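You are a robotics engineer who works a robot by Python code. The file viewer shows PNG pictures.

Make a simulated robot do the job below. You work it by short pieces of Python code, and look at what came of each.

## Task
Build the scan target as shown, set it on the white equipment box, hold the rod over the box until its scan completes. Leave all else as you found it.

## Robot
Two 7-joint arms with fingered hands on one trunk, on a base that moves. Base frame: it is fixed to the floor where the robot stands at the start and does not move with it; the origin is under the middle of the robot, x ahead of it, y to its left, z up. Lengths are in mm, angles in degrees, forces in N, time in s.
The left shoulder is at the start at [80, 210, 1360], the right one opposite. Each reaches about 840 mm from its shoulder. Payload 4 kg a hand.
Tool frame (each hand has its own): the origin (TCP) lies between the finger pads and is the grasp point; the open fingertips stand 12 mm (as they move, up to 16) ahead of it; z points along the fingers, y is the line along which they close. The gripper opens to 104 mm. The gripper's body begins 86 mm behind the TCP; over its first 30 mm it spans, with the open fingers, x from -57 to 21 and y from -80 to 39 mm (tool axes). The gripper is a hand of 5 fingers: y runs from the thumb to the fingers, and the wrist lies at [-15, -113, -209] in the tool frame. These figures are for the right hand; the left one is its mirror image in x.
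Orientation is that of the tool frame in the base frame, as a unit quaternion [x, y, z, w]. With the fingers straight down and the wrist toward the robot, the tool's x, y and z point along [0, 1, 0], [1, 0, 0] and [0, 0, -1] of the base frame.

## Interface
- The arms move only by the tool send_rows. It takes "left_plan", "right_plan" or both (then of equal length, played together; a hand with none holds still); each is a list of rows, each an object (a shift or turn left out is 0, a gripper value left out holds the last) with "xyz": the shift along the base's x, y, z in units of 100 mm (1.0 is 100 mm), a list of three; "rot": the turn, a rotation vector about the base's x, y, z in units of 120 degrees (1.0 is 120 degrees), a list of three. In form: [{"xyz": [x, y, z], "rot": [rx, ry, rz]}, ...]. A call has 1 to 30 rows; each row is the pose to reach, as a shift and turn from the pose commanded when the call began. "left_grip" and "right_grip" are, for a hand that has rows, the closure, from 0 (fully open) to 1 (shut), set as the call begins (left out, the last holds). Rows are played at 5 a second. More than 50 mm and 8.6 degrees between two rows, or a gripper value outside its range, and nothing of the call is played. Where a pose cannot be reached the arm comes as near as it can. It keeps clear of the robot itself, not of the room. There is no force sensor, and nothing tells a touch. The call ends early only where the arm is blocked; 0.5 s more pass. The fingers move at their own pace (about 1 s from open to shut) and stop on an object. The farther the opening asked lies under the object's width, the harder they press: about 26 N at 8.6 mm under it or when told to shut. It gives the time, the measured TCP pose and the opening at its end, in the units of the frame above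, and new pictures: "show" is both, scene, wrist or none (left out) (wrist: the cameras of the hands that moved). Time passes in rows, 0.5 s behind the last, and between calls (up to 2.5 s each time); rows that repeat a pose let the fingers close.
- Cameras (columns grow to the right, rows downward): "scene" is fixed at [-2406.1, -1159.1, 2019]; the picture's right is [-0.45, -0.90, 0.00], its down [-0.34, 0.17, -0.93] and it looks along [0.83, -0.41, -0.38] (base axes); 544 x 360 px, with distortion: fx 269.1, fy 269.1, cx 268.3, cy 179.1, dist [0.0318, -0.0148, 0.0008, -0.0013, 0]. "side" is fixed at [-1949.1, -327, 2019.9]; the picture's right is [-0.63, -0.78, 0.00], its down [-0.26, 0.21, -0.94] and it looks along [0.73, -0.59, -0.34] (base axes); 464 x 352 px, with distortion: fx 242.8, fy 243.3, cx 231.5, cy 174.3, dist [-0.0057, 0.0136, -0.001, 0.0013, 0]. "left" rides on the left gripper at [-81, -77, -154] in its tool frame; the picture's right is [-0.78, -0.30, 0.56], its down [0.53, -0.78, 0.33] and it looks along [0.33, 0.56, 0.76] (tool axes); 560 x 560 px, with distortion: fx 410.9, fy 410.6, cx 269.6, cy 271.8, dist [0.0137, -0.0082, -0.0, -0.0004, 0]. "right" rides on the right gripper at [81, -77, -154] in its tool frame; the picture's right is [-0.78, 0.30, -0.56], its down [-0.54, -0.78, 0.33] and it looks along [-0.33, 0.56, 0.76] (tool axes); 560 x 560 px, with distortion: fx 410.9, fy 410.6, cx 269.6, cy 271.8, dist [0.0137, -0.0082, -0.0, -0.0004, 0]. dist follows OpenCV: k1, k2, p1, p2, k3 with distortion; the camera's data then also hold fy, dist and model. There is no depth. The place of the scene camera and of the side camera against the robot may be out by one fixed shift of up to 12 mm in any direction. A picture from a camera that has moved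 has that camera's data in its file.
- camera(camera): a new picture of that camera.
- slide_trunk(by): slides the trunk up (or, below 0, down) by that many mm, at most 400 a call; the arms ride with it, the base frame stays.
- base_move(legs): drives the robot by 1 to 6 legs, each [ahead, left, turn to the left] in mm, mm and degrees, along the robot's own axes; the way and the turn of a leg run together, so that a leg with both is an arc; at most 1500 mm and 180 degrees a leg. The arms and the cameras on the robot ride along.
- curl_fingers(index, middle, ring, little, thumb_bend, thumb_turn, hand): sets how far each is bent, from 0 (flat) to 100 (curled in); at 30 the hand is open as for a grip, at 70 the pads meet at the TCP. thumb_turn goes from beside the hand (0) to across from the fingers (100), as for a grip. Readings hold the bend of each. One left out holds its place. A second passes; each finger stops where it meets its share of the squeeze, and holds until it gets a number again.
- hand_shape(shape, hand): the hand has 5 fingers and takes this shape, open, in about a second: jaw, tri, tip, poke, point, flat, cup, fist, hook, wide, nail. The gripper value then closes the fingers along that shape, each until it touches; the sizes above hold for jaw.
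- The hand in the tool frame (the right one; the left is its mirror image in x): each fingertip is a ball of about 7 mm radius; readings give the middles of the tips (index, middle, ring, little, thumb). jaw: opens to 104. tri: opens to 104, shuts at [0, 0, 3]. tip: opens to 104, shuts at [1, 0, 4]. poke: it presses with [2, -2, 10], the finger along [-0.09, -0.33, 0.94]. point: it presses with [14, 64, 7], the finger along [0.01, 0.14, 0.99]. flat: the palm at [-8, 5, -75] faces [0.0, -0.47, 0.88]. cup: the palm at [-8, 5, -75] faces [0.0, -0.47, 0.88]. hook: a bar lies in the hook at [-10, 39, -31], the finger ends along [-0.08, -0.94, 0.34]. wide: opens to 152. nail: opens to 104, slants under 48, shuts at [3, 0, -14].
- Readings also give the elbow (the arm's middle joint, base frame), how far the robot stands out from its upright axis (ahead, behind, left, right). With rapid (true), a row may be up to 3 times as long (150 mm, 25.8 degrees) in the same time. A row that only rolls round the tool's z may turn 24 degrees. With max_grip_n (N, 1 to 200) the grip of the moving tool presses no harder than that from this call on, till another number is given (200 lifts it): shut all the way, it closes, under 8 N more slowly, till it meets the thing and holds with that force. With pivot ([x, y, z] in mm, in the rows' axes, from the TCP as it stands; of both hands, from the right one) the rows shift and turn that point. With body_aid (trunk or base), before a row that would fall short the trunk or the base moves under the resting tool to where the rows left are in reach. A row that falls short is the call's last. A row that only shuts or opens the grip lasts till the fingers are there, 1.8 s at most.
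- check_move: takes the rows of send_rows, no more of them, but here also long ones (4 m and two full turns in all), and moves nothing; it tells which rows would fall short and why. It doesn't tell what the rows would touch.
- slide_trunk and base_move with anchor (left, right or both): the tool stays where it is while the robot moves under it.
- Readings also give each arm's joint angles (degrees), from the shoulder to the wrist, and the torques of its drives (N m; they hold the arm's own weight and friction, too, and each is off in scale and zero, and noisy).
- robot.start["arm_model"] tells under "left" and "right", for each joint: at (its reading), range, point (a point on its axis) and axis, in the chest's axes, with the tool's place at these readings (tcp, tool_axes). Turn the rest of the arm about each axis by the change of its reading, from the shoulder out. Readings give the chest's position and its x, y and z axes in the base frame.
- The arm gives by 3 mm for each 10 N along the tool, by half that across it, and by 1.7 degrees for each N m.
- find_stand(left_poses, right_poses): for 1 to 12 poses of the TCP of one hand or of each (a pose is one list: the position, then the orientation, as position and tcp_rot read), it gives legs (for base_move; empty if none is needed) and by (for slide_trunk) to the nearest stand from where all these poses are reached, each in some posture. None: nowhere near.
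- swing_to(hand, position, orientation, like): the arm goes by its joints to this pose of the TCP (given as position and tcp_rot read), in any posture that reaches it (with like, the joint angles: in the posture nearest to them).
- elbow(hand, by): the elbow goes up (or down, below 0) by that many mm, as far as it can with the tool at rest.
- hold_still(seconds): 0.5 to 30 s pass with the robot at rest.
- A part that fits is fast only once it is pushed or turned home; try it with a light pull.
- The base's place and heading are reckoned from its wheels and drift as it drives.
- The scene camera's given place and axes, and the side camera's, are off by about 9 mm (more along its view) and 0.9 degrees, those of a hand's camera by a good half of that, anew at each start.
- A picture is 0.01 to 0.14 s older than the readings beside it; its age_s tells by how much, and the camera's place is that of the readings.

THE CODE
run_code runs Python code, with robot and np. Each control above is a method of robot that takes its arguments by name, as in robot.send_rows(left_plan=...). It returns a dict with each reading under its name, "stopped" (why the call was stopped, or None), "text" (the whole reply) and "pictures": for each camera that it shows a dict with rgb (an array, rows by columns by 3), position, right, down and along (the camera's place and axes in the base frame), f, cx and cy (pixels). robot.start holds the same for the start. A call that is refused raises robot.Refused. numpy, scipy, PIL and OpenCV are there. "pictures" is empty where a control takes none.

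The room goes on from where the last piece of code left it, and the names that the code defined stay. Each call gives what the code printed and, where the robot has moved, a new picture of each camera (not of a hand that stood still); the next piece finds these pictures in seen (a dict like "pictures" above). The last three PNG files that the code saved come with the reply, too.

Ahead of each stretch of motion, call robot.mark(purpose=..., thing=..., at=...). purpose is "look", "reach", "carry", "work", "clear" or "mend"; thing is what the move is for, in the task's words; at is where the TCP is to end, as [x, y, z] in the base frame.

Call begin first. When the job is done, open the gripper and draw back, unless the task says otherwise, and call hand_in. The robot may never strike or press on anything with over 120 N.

Request:
begin()

```text
The code runs in /workdir/runs/start0.
clock: 0.0
left_position: [426.2, 36.5, 1389.8]
left_tcp_rot: [0.707, 0.708, 0.0, -0.002]
left_opening: 103.4
left_shape: jaw
left_bend: [30.0, 30.0, 30.0, 30.0, 30.0, 97.0]
left_fingertips: [[-5.7, 57.3, 2.9], [10.4, 59.5, 4.4], [28.0, 60.4, -0.2], [43.1, 57.4, -19.5], [-0.3, -58.6, 1.6]]
left_joint angles: [18.8, 111.7, -54.0, 96.9, 78.3, -115.4, 73.4]
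left_joint torques: [0.18, 10.32, 4.22, -2.63, -0.82, 0.21, -0.01]
left_elbow: [342.3, 314.8, 1458.9]
right_position: [425.3, -412.0, 1343.3]
right_tcp_rot: [0.707, 0.707, 0.0, -0.001]
right_opening: 103.7
right_shape: jaw
right_bend: [30.0, 30.0, 30.0, 30.0, 30.0, 97.0]
right_fingertips: [[5.7, 58.1, 2.9], [-10.2, 59.0, 4.0], [-28.1, 59.1, -0.5], [-43.2, 56.7, -19.2], [-0.3, -58.9, 2.6]]
right_joint angles: [68.5, 79.7, -28.9, 96.5, 69.7, -114.8, 8.6]
right_joint torques: [-1.09, 10.94, 2.84, 0.6, -0.2, 0.94, -0.15]
right_elbow: [179.5, -484.0, 1287.3]
trunk travel left (down, up): [-735.0, 105.0]
robot x, y, heading: [-1.1, -1.5, -0.1]
stands out: [503.0, 270.0, 385.0, 551.0]
chest position: [2.3, -1.2, 1359.8]
chest axes: [[1.0, 0.0, -0.0024], [0.0, 1.0, 0.0011], [0.0024, -0.0011, 1.0]]
at 0 s; pictures: scene, right, left, side
```

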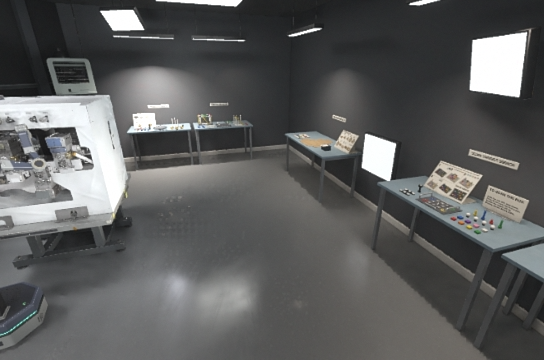

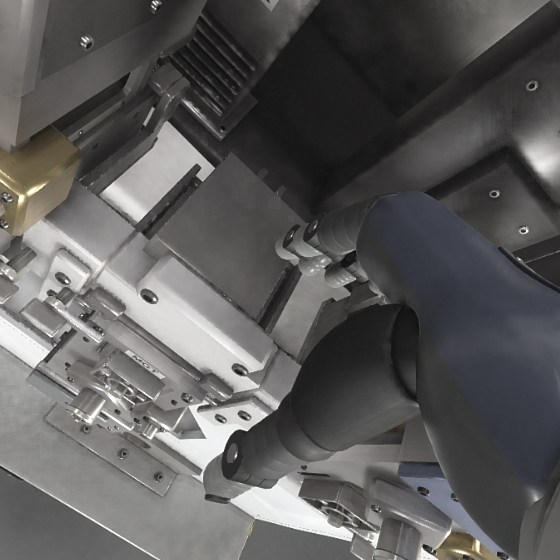

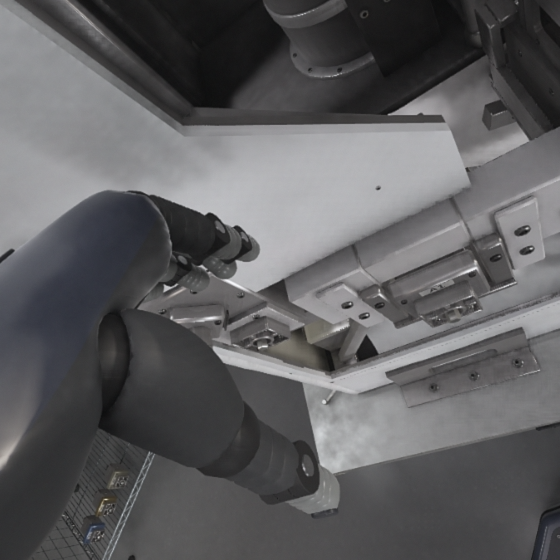

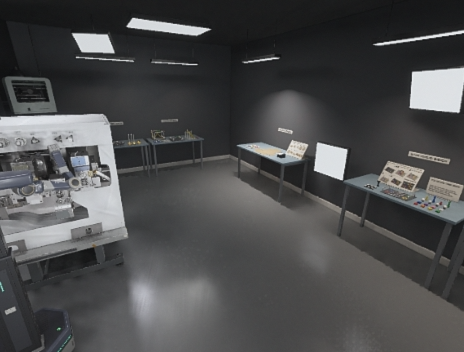

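```python
from PIL import Image
import cv2, json
print(robot.start.keys())
P=robot.start['pictures']
for k,v in P.items(): print(k,{a:(b if a!='rgb' else b.shape) for a,b in v.items()})
print(robot.start['arm_model'])
def crop(p,box,s,name):
    im=Image.fromarray(p['rgb'] if isinstance(p,dict) else p).crop(box)
    im=im.resize((int(im.width*s),int(im.height*s)),Image.LANCZOS); im.save(name)
crop(P['scene'],(360,130,544,290),6,'a.png')
crop(P['side'],(330,130,464,260),7,'b.png')
crop(P['scene'],(0,0,544,360),2.5,'c.png')
```

```text
dict_keys(['stopped', 'text', 'clock', 'left_position', 'left_tcp_rot', 'left_opening', 'left_shape', 'left_bend', 'left_fingertips', 'left_joint angles', 'left_joint torques', 'left_elbow', 'right_position', 'right_tcp_rot', 'right_opening', 'right_shape', 'right_bend', 'right_fingertips', 'right_joint angles', 'right_joint torques', 'right_elbow', 'trunk travel left (down, up)', 'robot x, y, heading', 'stands out', 'chest position', 'chest axes', 'pictures', 'arm_model'])
scene {'position': array([-2406.1, -1159.1,  2019. ]), 'right': array([-0.4454, -0.8953,  0.    ]), 'down': array([-0.3391,  0.1687, -0.9255]), 'along': array([ 0.8286, -0.4122, -0.3788]), 'f': 269.1, 'cx': 268.3, 'cy': 179.1, 'fy': 269.1, 'dist': array([ 0.0318, -0.0148,  0.0008, -0.0013,  0.    ]), 'model': 'radial', 'age_s': 0.041, 'rgb': (360, 544, 3)}
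right {'position': array([ 349.4, -331.1, 1496.5]), 'right': array([ 0.2981, -0.7759,  0.556 ]), 'down': array([-0.7763, -0.536 , -0.3316]), 'along': array([ 0.5554, -0.3328, -0.7621]), 'f': 410.9, 'cx': 269.6, 'cy': 271.8, 'fy': 410.6, 'dist': array([ 0.0137, -0.0082, -0.    , -0.0004,  0.    ]), 'model': 'radial', 'age_s': 0.033, 'rgb': (560, 560, 3)}
left {'position': array([ 351.2,  -46.8, 1542.9]), 'right': array([-0.2949, -0.7761, -0.5574]), 'down': array([-0.778 ,  0.5338, -0.3315]), 'along': array([ 0.5548,  0.3359, -0.7612]), 'f': 410.9, 'cx': 269.6, 'cy': 271.8, 'fy': 410.6, 'dist': array([ 0.0137, -0.0082, -0.    , -0.0004,  0.    ]), 'model': 'radial', 'age_s': 0.052, 'rgb': (560, 560, 3)}
side {'position': array([-1949.1,  -327. ,  2019.9]), 'right': array([-0.6302, -0.7764,  0.    ]), 'down': array([-0.2646,  0.2148, -0.9401]), 'along': array([ 0.7299, -0.5925, -0.3408]), 'f': 242.8, 'cx': 231.5, 'cy': 174.3, 'fy': 243.3, 'dist': array([-0.0057,  0.0136, -0.001 ,  0.0013,  0.    ]), 'model': 'radial', 'age_s': 0.031, 'rgb': (352, 464, 3)}
{'left': {'at': [18.76, 111.73, -54.04, 96.9, 78.27, -115.39, 73.42], 'range': [[-107.0, 107.0], [-66.0, 124.0], [-147.0, 147.0], [2.0, 147.0], [-164.0, 164.0], [-115.0, 115.0], [-172.0, 172.0]], 'point': [[76.5, 211.5, 70.1], [76.7, 211.4, 0.1], [155.8, 238.4, 33.6], [339.2, 317.9, 100.8], [316.6, 230.9, 139.9], [305.8, 54.3, 241.4], [348.1, 54.3, 185.6]], 'axis': [[-0.0024, 0.0011, 1.0], [0.3217, -0.9468, 0.0018], [-0.8786, -0.2992, -0.3721], [0.4745, -0.4604, -0.7502], [0.0527, 0.8656, -0.4979], [-0.7639, -0.2862, -0.5784], [-0.6037, 0.0, 0.7972]], 'slides': [False, False, False, False, False, False, False], 'tcp': [419.8, 39.3, 32.5], 'tool_axes': [[-0.0006, 1.0, -0.0005], [1.0, 0.0006, 0.0024], [0.0024, -0.0005, -1.0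]]}, 'right': {'at': [68.48, 79.74, -28.88, 96.5, 69.75, -114.85, 8.59], 'range': [[-107.0, 107.0], [-66.0, 124.0], [-147.0, 147.0], [2.0, 147.0], [-164.0, 164.0], [-115.0, 115.0], [-172.0, 172.0]], 'point': [[76.5, -208.5, 70.5], [76.7, -208.6, 0.5], [109.2, -291.0, -15.3], [175.0, -483.9, -69.6], [210.9, -452.7, 16.2], [304.8, -424.8, 195.1], [347.1, -424.9, 139.4]], 'axis': [[0.0024, -0.0011, -1.0], [-0.9303, -0.3668, -0.0019], [0.3614, -0.9156, -0.1762], [-0.7842, -0.4007, 0.4738], [0.4603, 0.1365, 0.8772], [0.1189, -0.9887, 0.0914], [0.6049, -0.0009, -0.7963]], 'slides': [False, False, False, False, False, False, False], 'tcp': [419.1, -410.1, -13.7], 'tool_axes': [[-0.0001, 1.0, -0.0011], [1.0, 0.0001, 0.0039], [0.0039, -0.0011, -1.0]]}}
at 0 s; pictures: a.png, b.png, c.png
```

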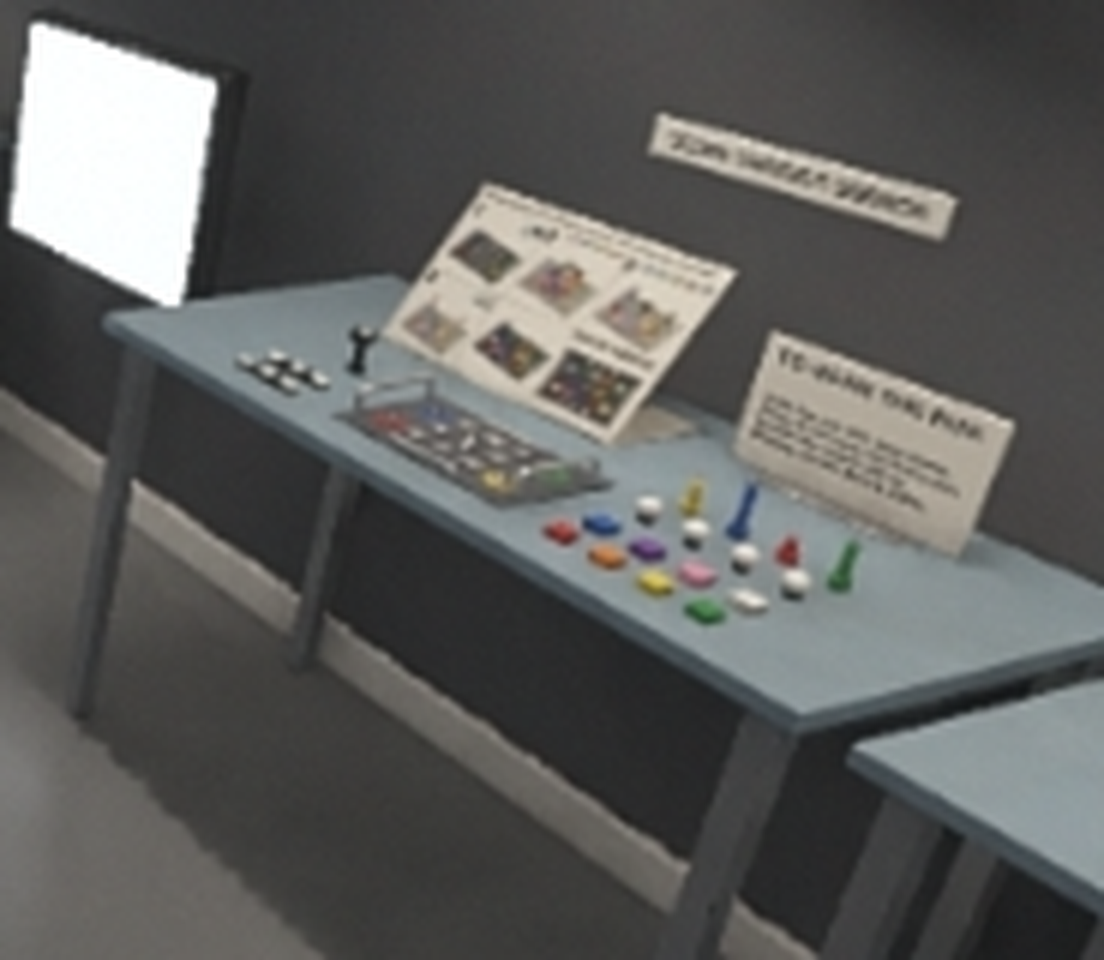

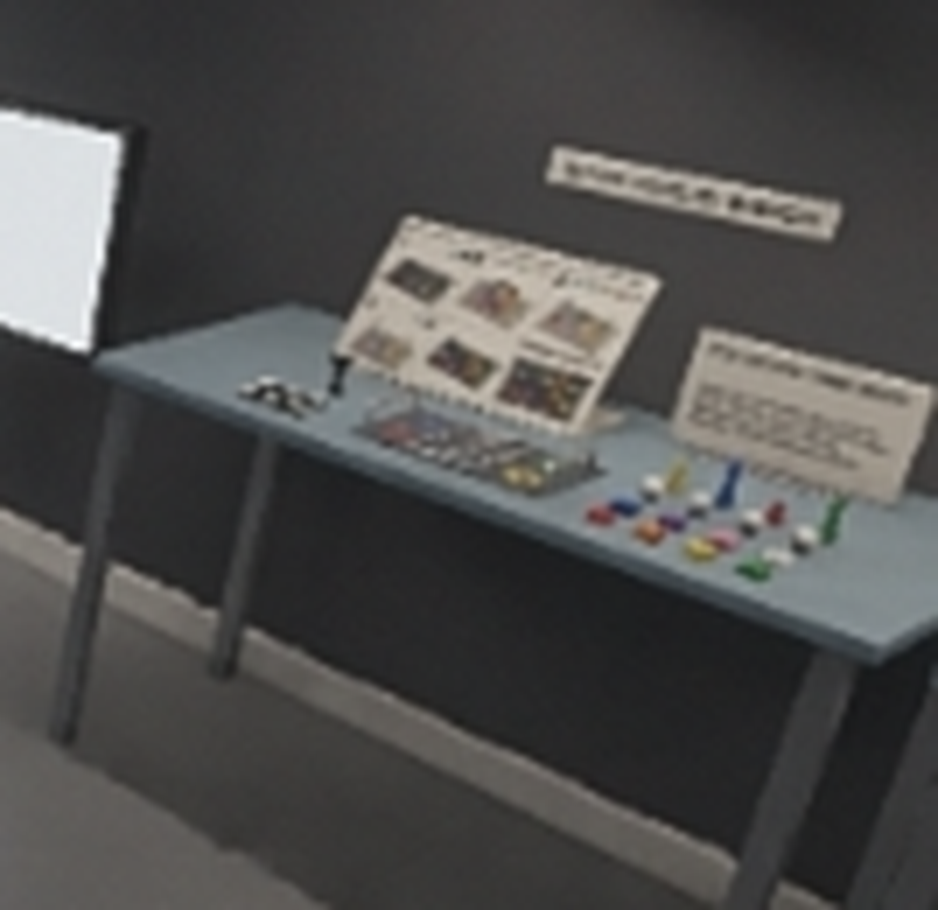

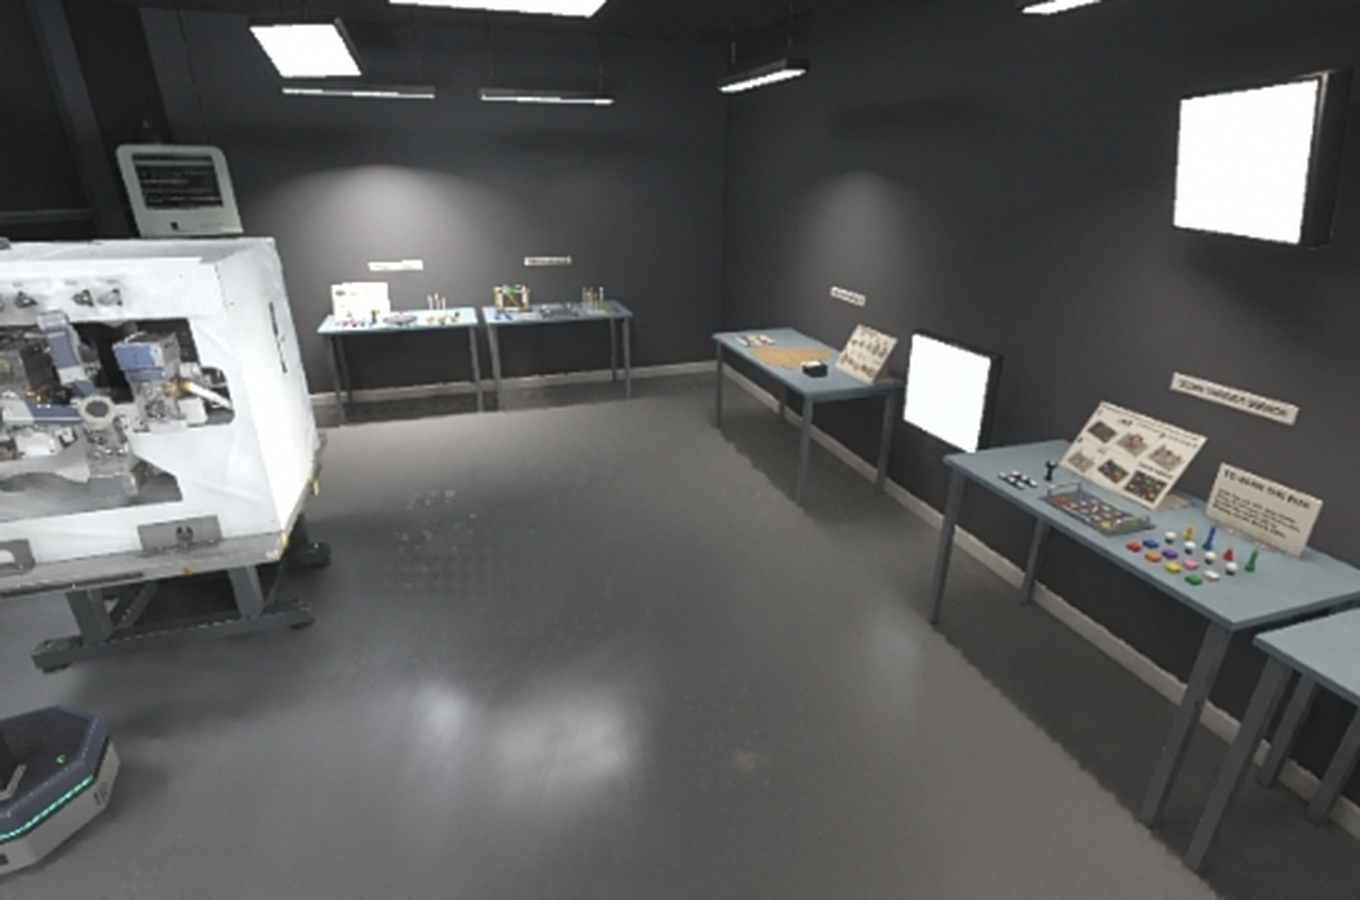

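```python
def avg(cam,n=8):
    ps=[robot.camera(camera=cam)['pictures'][cam] for i in range(n)]
    p=dict(ps[-1]); p['rgb']=np.mean([q['rgb'].astype(float) for q in ps],0).round().astype(np.uint8); return p
S=avg('scene'); D=avg('side')
crop(D,(0,0,464,352),3,'a.png')
crop(S,(100,80,380,200),5,'b.png')
crop(S,(470,170,544,235),14,'c.png')
def K(p): return np.array([[p['f'],0,p['cx']],[0,p.get('fy',p['f']),p['cy']],[0,0,1.]])
def ray(p,u,v):
    x=cv2.undistortPoints(np.array([[[u,v]]],float),K(p),np.array(p['dist'],float))[0,0]
    d=p['right']*x[0]+p['down']*x[1]+p['along']; return d/np.linalg.norm(d)
def onz(p,u,v,z):
    d=ray(p,u,v); return p['position']+d*(z-p['position'][2])/d[2]
def proj(p,X):
    X=np.atleast_2d(np.array(X,float)); R=np.array([p['right'],p['down'],p['along']])
    c=(X-p['position'])@R.T
    return cv2.projectPoints(c,np.zeros(3),np.zeros(3),K(p),np.array(p['dist'],float))[0][:,0]
def tri(obs):
    A=np.zeros((3,3));b=np.zeros(3)
    for p,u,v in obs:
        d=ray(p,u,v);M=np.eye(3)-np.outer(d,d);A+=M;b+=M@p['position']
    X=np.linalg.solve(A,b)
    return X,[np.round(proj(p,X)[0]-[u,v],1).tolist() for p,u,v in obs]
def s(x,y): return (S,360+x/6-.5,130+y/6-.5)
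def d(x,y): return (D,330+x/7-.5,130+y/7-.5)
for n,a,b in [('far front corner',(103,318),(95,358)),('near front corner',(800,718),(877,648)),('far back',(392,277),(292,305)),('sheet TL',(485,184),(407,215)),('sheet TR',(738,270),(660,276)),('sheet BR',(612,441),(578,436)),('card TL',(776,332),(705,328)),('card BR',(958,556),(897,503)),('green tile',(705,609),(753,568)),('red tile',(562,531),(600,514)),('leg',(82,717),(62,742))]:
    print(n,tri([s(*a),d(*b)]))
print(onz(*s(82,717),0),onz(*d(62,742),0))
```

```text
far front corner (array([ -534.08705927, -3393.65888603,   858.18649746]), [[-0.2, 2.4], [-0.0, -2.0]])
near front corner (array([-1695.11184795, -3285.14389253,   810.36032632]), [[0.3, 3.7], [-0.7, -2.7]])
far back (array([ -617.71592671, -4059.89418517,   844.17014364]), [[-0.3, 2.8], [0.0, -2.2]])
sheet TL (array([ -847.15634563, -3877.78364173,  1127.23732888]), [[-0.5, 3.0], [0.1, -2.3]])
sheet TR (array([-1245.88232023, -3855.76382955,  1114.60980041]), [[-0.5, 3.5], [0.1, -2.6]])
sheet BR (array([-1225.74512026, -3703.88765853,   854.44247188]), [[-0.2, 3.6], [-0.2, -2.7]])
card TL (array([-1328.1699548 , -3826.18542849,  1051.59722291]), [[-0.4, 3.6], [0.0, -2.7]])
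card BR (array([-1619.75764547, -3789.33473744,   849.38394885]), [[-0.0, 3.7], [-0.4, -2.7]])
green tile (array([-1537.33956875, -3372.31532294,   839.87915646]), [[0.1, 3.7], [-0.5, -2.8]])
red tile (array([-1344.82476696, -3392.12133929,   846.45674734]), [[-0.1, 3.4], [-0.3, -2.6]])
leg (array([ -539.93187097, -3517.03540747,   -45.72660838]), [[0.0, 2.3], [-0.3, -1.9]])
[ -548.44250041 -3498.90579488     0.        ] [ -598.45107581 -3404.35855915     0.        ]
at 0 s; pictures: a.png, b.png, c.png
```

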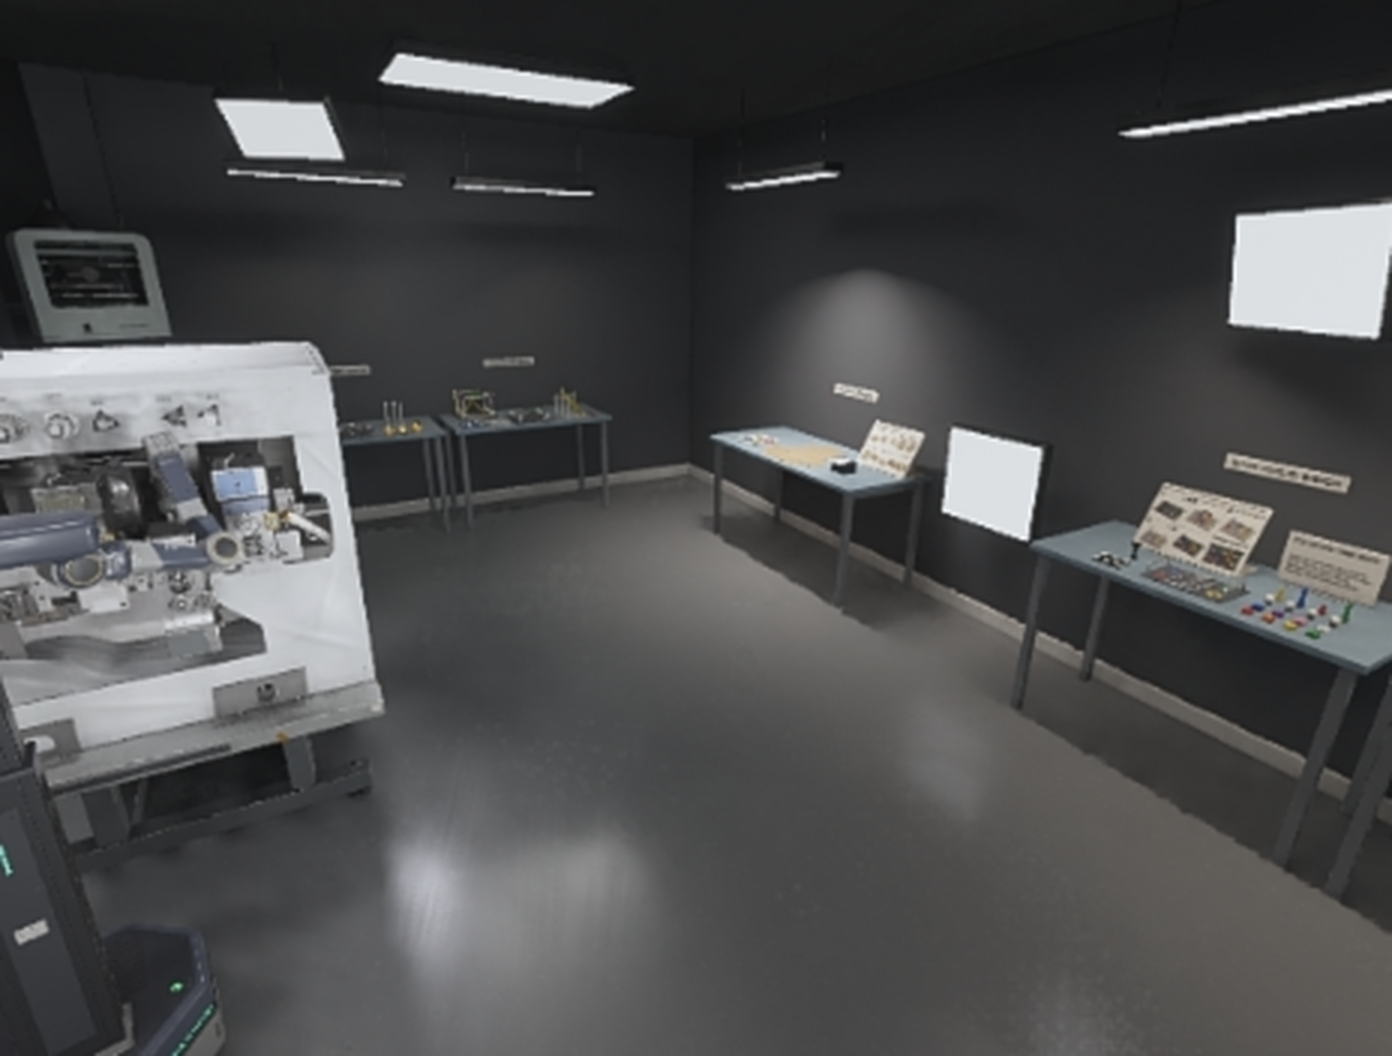

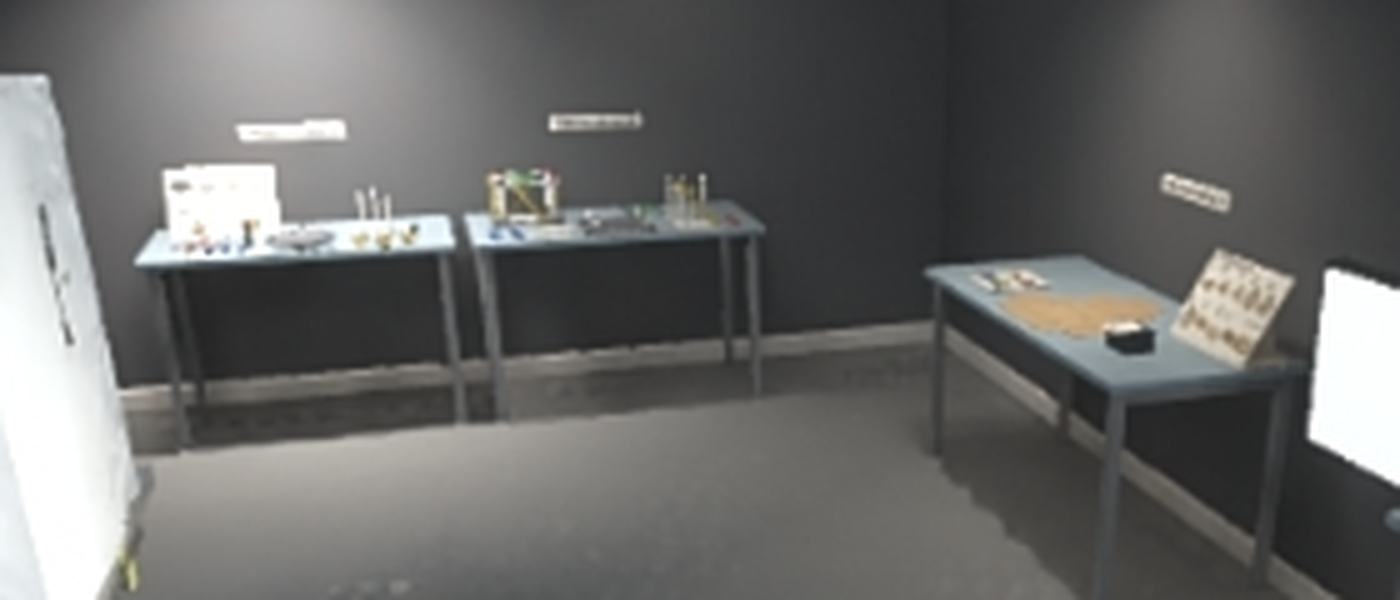

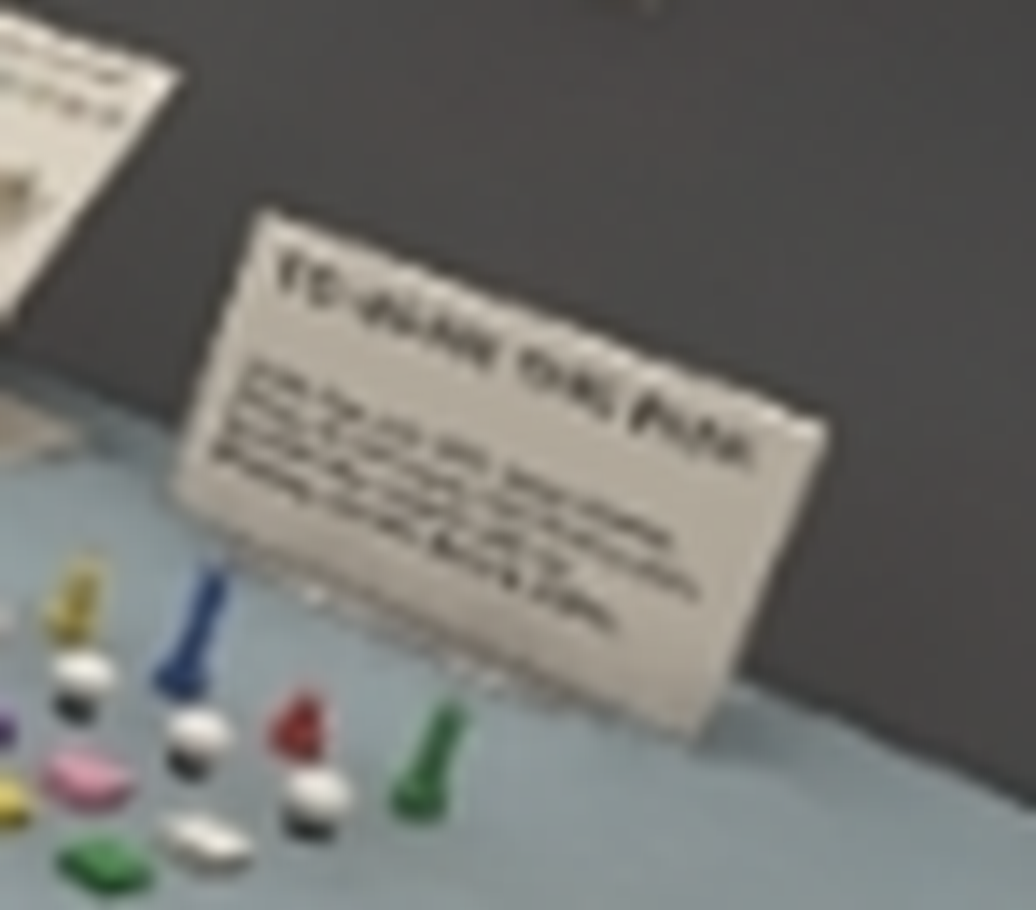

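```python
def s2(x,y): return (S,x/2.5-.5,y/2.5-.5)
def d2(x,y): return (D,x/3-.5,y/3-.5)
for n,a,b in [('mach top right front',(217,262),(330,372)),('shelf corner',(283,555),(383,710)),('latch',(184,534),(265,690)),('monitor TR',(222,148),(148,235)),('monitor BR',(242,232),(170,336)),('foot',(305,622),(365,790))]:
    print(n,tri([s2(*a),d2(*b)]))
for uv in [(0,359),(272,359),(543,359),(0,300)]: print(uv,onz(S,*uv,0))
for uv in [(0,351),(232,351),(463,351)]: print(uv,onz(D,*uv,0))
L=avg('left',4);R=avg('right',4)
for uv in [(120,480),(100,530),(140,460),(300,559),(559,559)]: print(uv,onz(L,*uv,0),onz(L,*uv,800))
crop(L,(0,380,280,560),4,'a.png')
crop(S,(0,40,150,280),5,'b.png')
```

```text
mach top right front (array([ 362.94070022, -844.26616506, 1726.27529358]), [[0.2, 1.2], [-0.1, -1.1]])
shelf corner (array([ 319.90605681, -822.56974298,  622.98238726]), [[-0.2, 1.3], [0.0, -1.2]])
latch (array([ 451.51611084, -517.33310785,  742.68186846]), [[0.0, -0.1], [0.0, 0.1]])
monitor TR (array([3275.70620358, -700.68721737, 2146.61540844]), [[0.1, 0.3], [-0.1, -0.3]])
monitor BR (array([3354.00417195, -693.76601599, 1612.37024783]), [[0.1, 0.6], [-0.1, -0.6]])
foot (array([ 719.68934581, -794.07556543,   51.92457805]), [[-0.2, 1.1], [0.1, -1.1]])
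(0, 359) [-270.99733106   14.49741713    0.        ]
(272, 359) [-1185.45665228 -1798.54138835     0.        ]
(543, 359) [-2087.80348908 -3620.07430676     0.        ]
(0, 300) [457.67071239 217.41714454   0.        ]
(0, 351) [ 3.06657041e+02  2.54913225e+02 -2.27373675e-13]
(232, 351) [-8.91155011e+02 -1.18926388e+03 -2.27373675e-13]
(463, 351) [-2.04396263e+03 -2.65049996e+03  2.27373675e-13]
(120, 480) [ 922.14482902 1835.90195995    0.        ] [626.10758538 859.71324522 800.        ]
(100, 530) [ 745.78088951 2014.05851056    0.        ] [541.18907435 945.49489111 800.        ]
(140, 460) [ 962.39451486 1675.95510471    0.        ] [645.48764345 782.6994927  800.        ]
(300, 559) [338.32887391 924.25328364   0.        ] [345.00260576 420.75815958 800.        ]
(559, 559) [135.33778795 135.32347432   0.        ] [247.26323331  40.89170333 800.        ]
at 0 s; pictures: a.png, b.png
```

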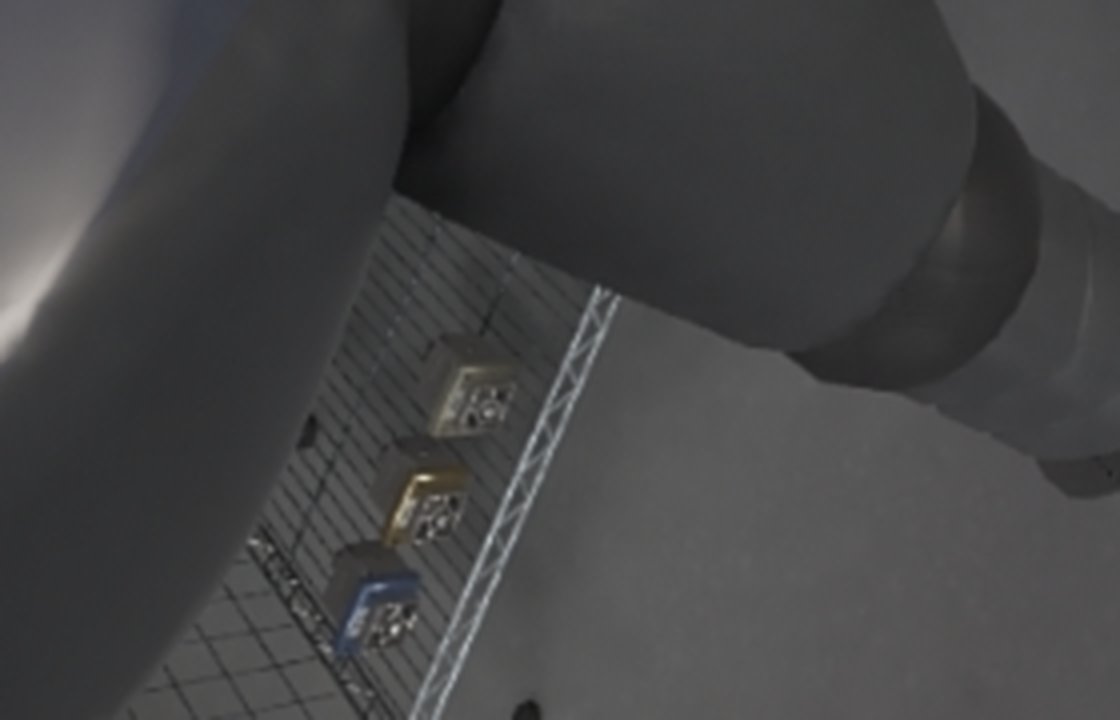

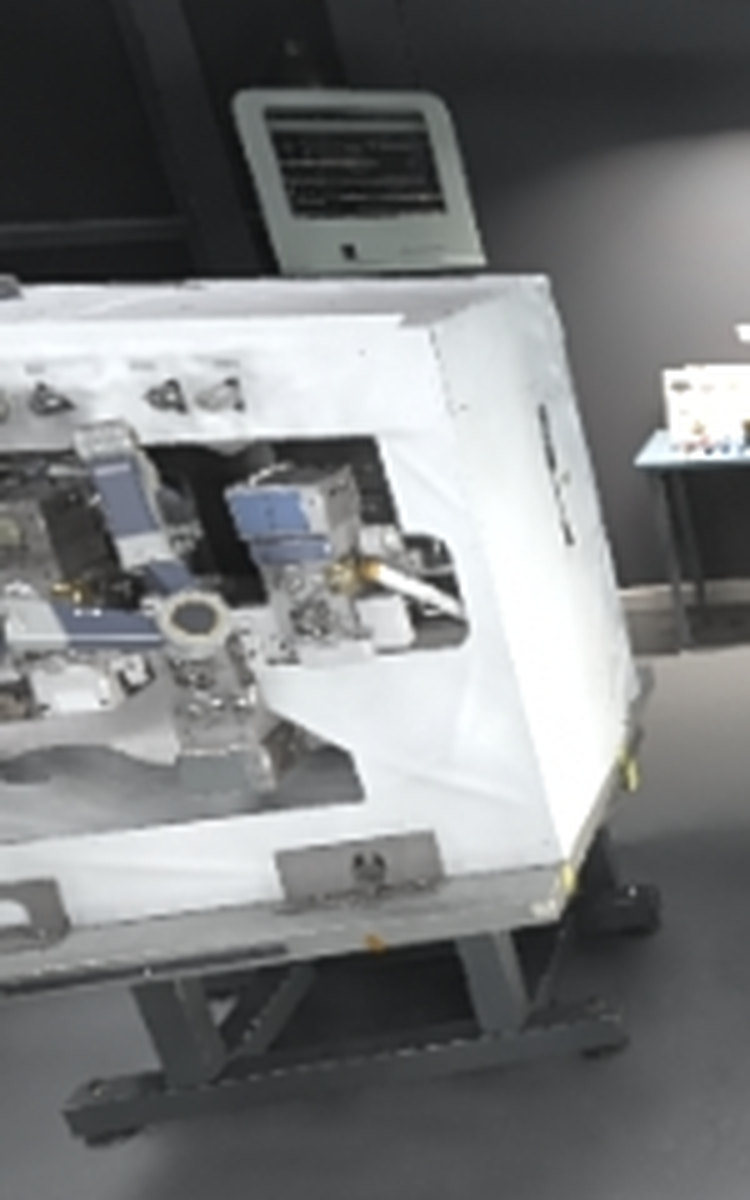

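```python
for n,a,b in [('far front corner',(103,318),(95,358)),('near front corner',(800,718),(877,648)),('far back',(392,277),(292,305))]:
    print(n,onz(*s(*a),850).round(),onz(*d(*b),850).round())
from scipy.spatial.transform import Rotation as Rot
np.set_printoptions(suppress=True,precision=2,linewidth=160)
def st(r):
    for k in ['stopped','clock','left_position','left_tcp_rot','left_opening','right_position','right_tcp_rot','right_opening','robot x, y, heading','chest position','trunk travel left (down, up)']:
        print(k,':',r.get(k))
robot.mark(purpose="reach",thing="scan target bench",at=[-1100,-3150,1350])
r=robot.base_move(legs=[[-400,0,0],[-250,-450,-55]])
st(r)
```

```text
far front corner [ -473. -3464.   850.] [ -561. -3346.   850.]
near front corner [-1695. -3259.   850.] [-1718. -3132.   850.]
far back [ -572. -4128.   850.] [ -665. -3942.   850.]
stopped : None
clock : 5.6
left_position : [-527.2, -595.4, 1389.4]
left_tcp_rot : [0.953, 0.303, 0.002, -0.002]
left_opening : 103.4
right_position : [-893.6, -855.6, 1341.7]
right_tcp_rot : [0.953, 0.303, 0.002, 0.0]
right_opening : 103.6
robot x, y, heading : [-802.0, -270.7, -54.9]
chest position : [-800.5, -273.8, 1358.9]
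trunk travel left (down, up) : [-735.0, 105.0]
at 6 s; pictures: scene, right, left, side
```

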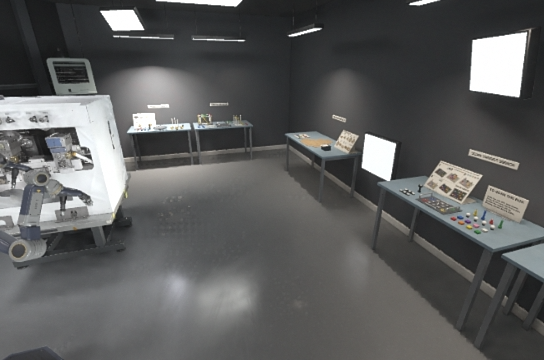

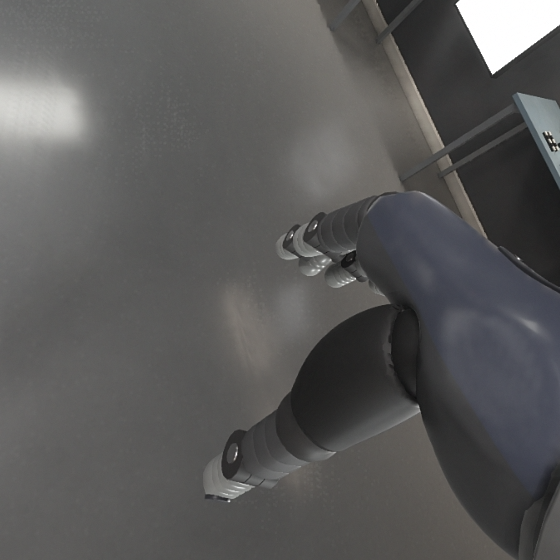

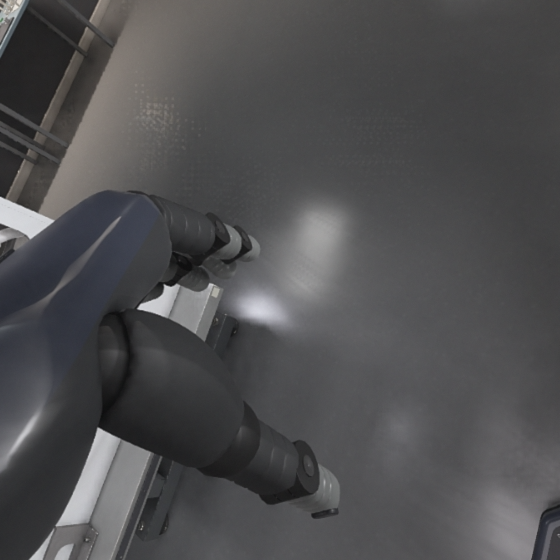

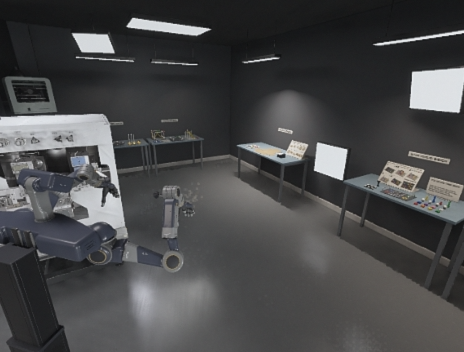

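```python
r=robot.base_move(legs=[[600,0,-45],[1400,0,0],[400,0,0]])
st(r)
```

```text
stopped : None
clock : 20.6
left_position : [-974.2, -3036.9, 1390.7]
left_tcp_rot : [0.997, -0.08, 0.001, -0.001]
left_opening : 103.4
right_position : [-1417.9, -2963.8, 1344.2]
right_tcp_rot : [0.997, -0.081, 0.001, 0.0]
right_opening : 103.6
robot x, y, heading : [-942.7, -2613.7, -99.2]
chest position : [-943.8, -2614.4, 1359.5]
trunk travel left (down, up) : [-735.0, 105.0]
at 21 s; pictures: scene, right, left, side
```

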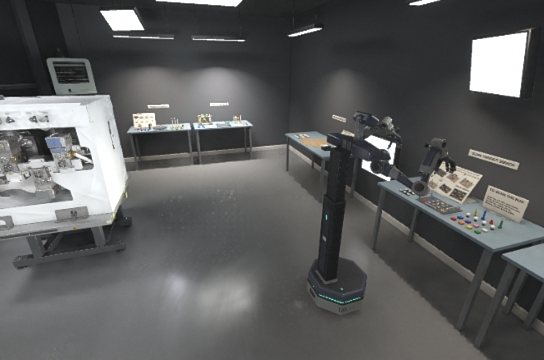

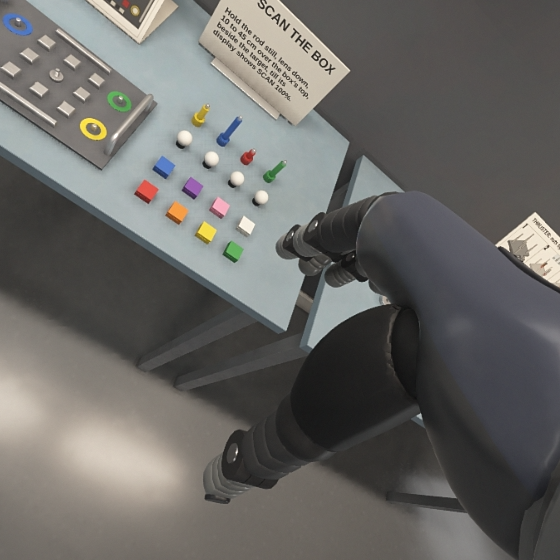

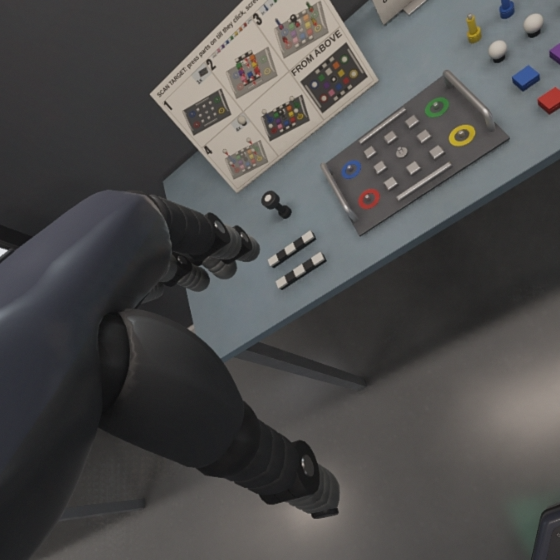

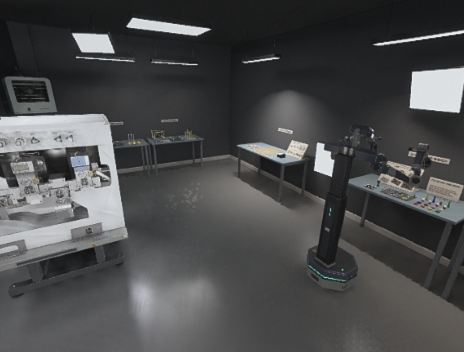

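```python
L1=avg('left',6);R1=avg('right',6)
crop(L1,(140,0,400,200),5,'a.png')
crop(L1,(240,0,560,300),4,'b.png')
crop(R1,(0,0,360,280),3.6,'c.png')
```

```text
at 21 s; pictures: a.png, b.png, c.png
```

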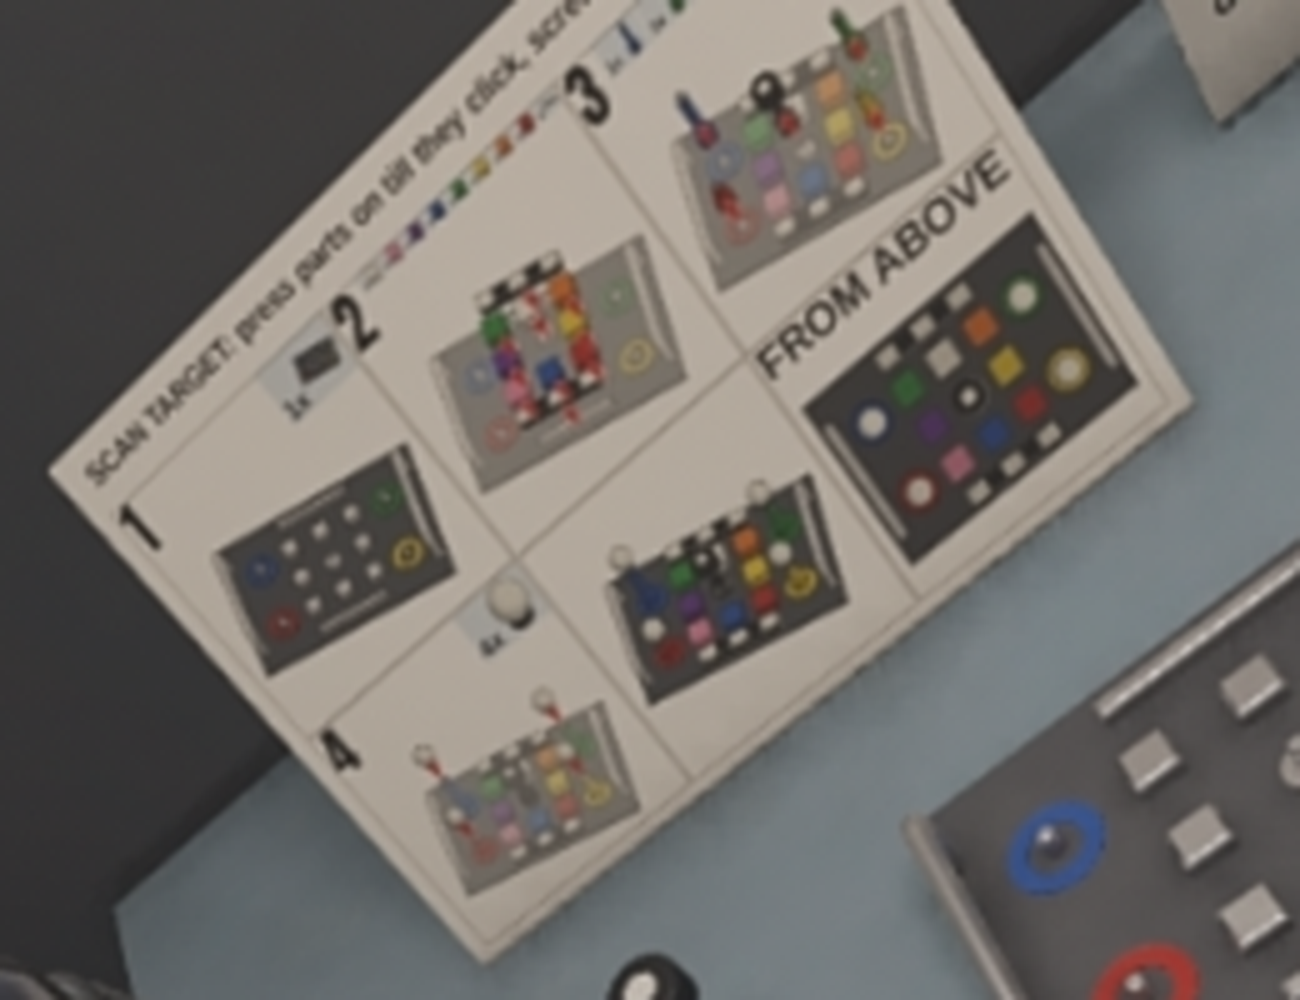

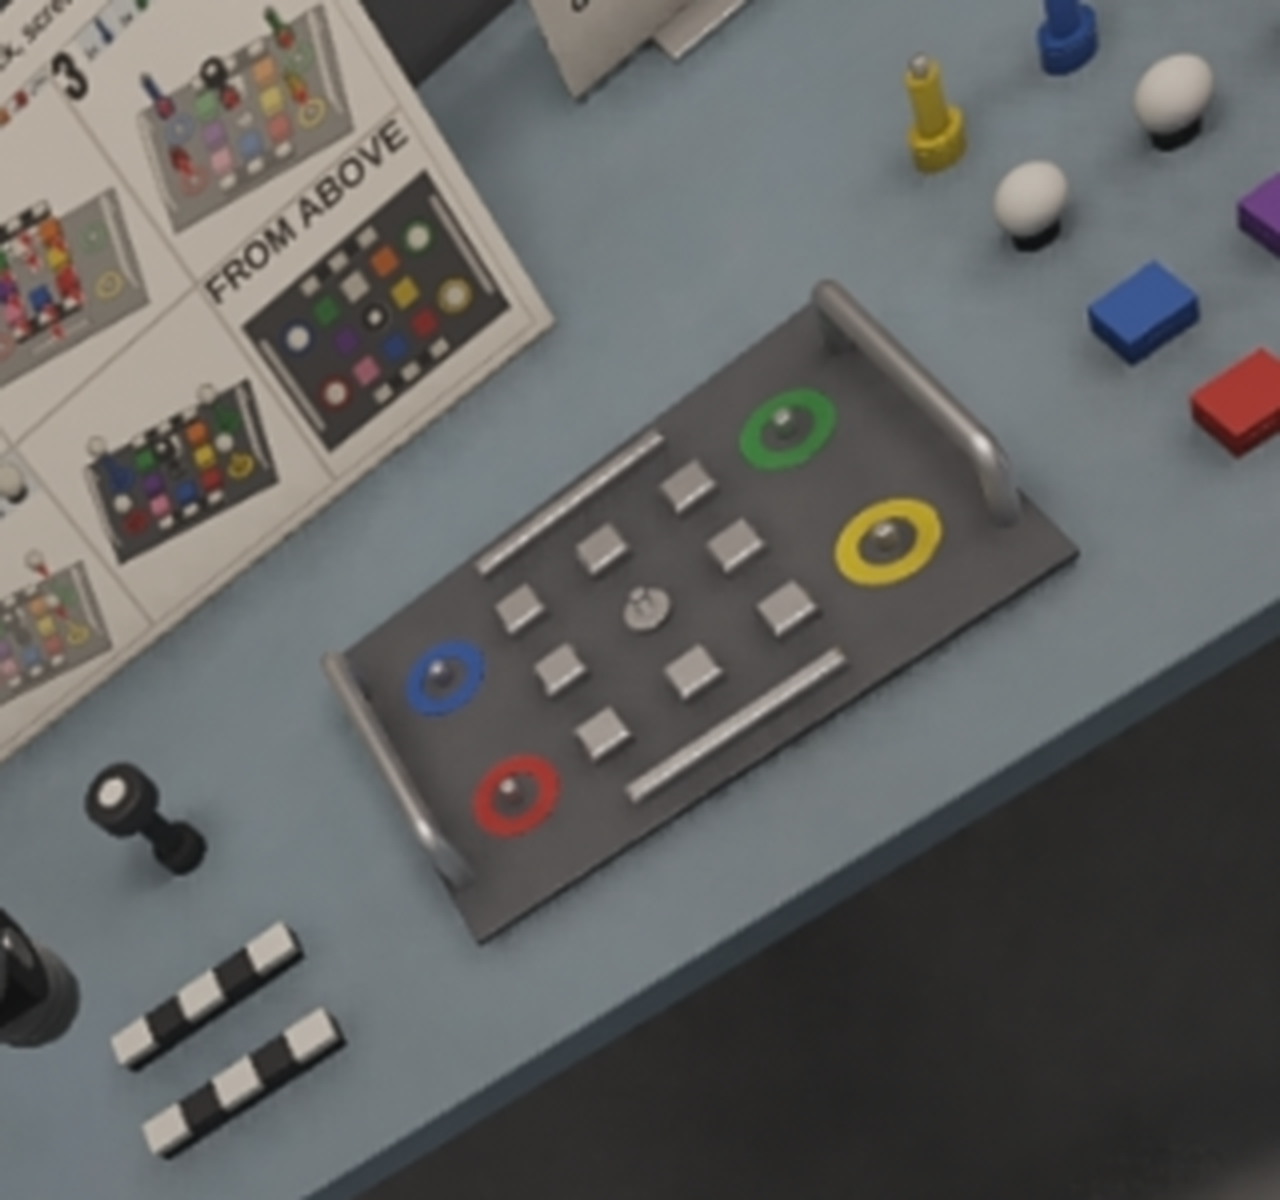

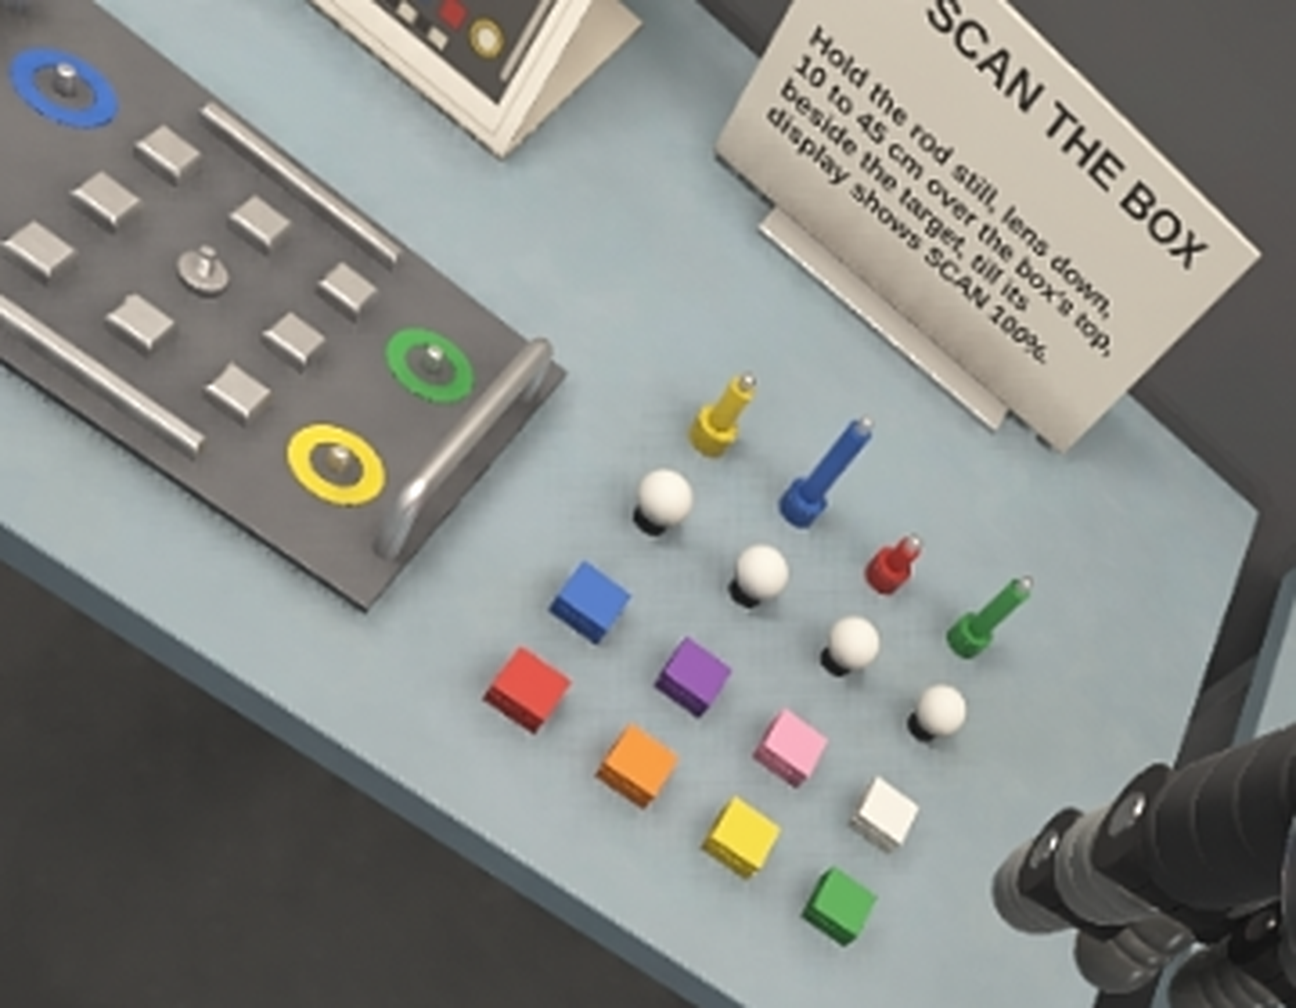

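```python
def l(x,y): return (L1,240+x/4-.5+.125,y/4-.5+.125)
def rr(x,y): return (R1,x/3.6-.5+.14,y/3.6-.5+.14)
pts={}
for n,a,b in [('blue ring',(446,678),(64,88)),('green ring',(787,429),(429,365)),('yellow ring',(888,541),(336,464)),('corner',(1078,551),(367,607)),('blue tile',(1143,305),(591,597)),('ball1',(1031,199),(665,496)),('ball2',(1174,93),(762,571)),('ytop',(920,64),(748,380)),('boss',(787,605),(239,388)),('sheetBR',(553,320),(503,156))]:
    X,e=tri([l(*a),rr(*b)]);pts[n]=X;print(n,X,e)
Z=pts['blue tile'][2]-15
for n,uv in [('e1',(0,525)),('e2',(740,1005)),('back',(1257,513))]: print(n,onz(*rr(*uv),Z))
print(onz(R1,286,332,Z),onz(L1,222,357,Z),onz(*l(305,1198),Z),onz(*l(1279,625),Z))
```

```text
blue ring [-1095.13 -3546.     858.34] [[0.7, 1.1], [1.0, -1.3]]
green ring [-1287.07 -3510.35   861.7 ] [[0.7, 1.4], [1.0, -1.3]]
yellow ring [-1272.1  -3422.91   860.56] [[0.7, 1.2], [1.0, -1.2]]
corner [-1312.43 -3356.56   858.11] [[0.6, 0.9], [0.7, -0.9]]
blue tile [-1403.65 -3420.61   869.67] [[0.8, 1.4], [1.0, -1.2]]
ball1 [-1418.13 -3500.24   878.05] [[0.5, 1.1], [0.7, -0.9]]
ball2 [-1481.36 -3488.46   879.11] [[0.6, 1.2], [0.8, -0.9]]
ytop [-1432.31 -3579.57   909.04] [[0.5, 1.2], [0.8, -1.0]]
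boss [-1222.6  -3427.99   868.57] [[0.7, 1.2], [1.0, -1.2]]
sheetBR [-1269.11 -3686.77   855.56] [[0.6, 1.2], [0.9, -1.2]]
e1 [-1173.86 -3307.07   854.67]
e2 [-1546.52 -3243.39   854.67]
back [-1844.66 -3833.19   854.67]
[-1738.15 -3209.35   854.67] [ -625.12 -3408.81   854.67] [ -873.89 -3365.52   854.67] [-1330.92 -3275.8    854.67]
at 21 s; pictures: none, as the robot has not moved
```

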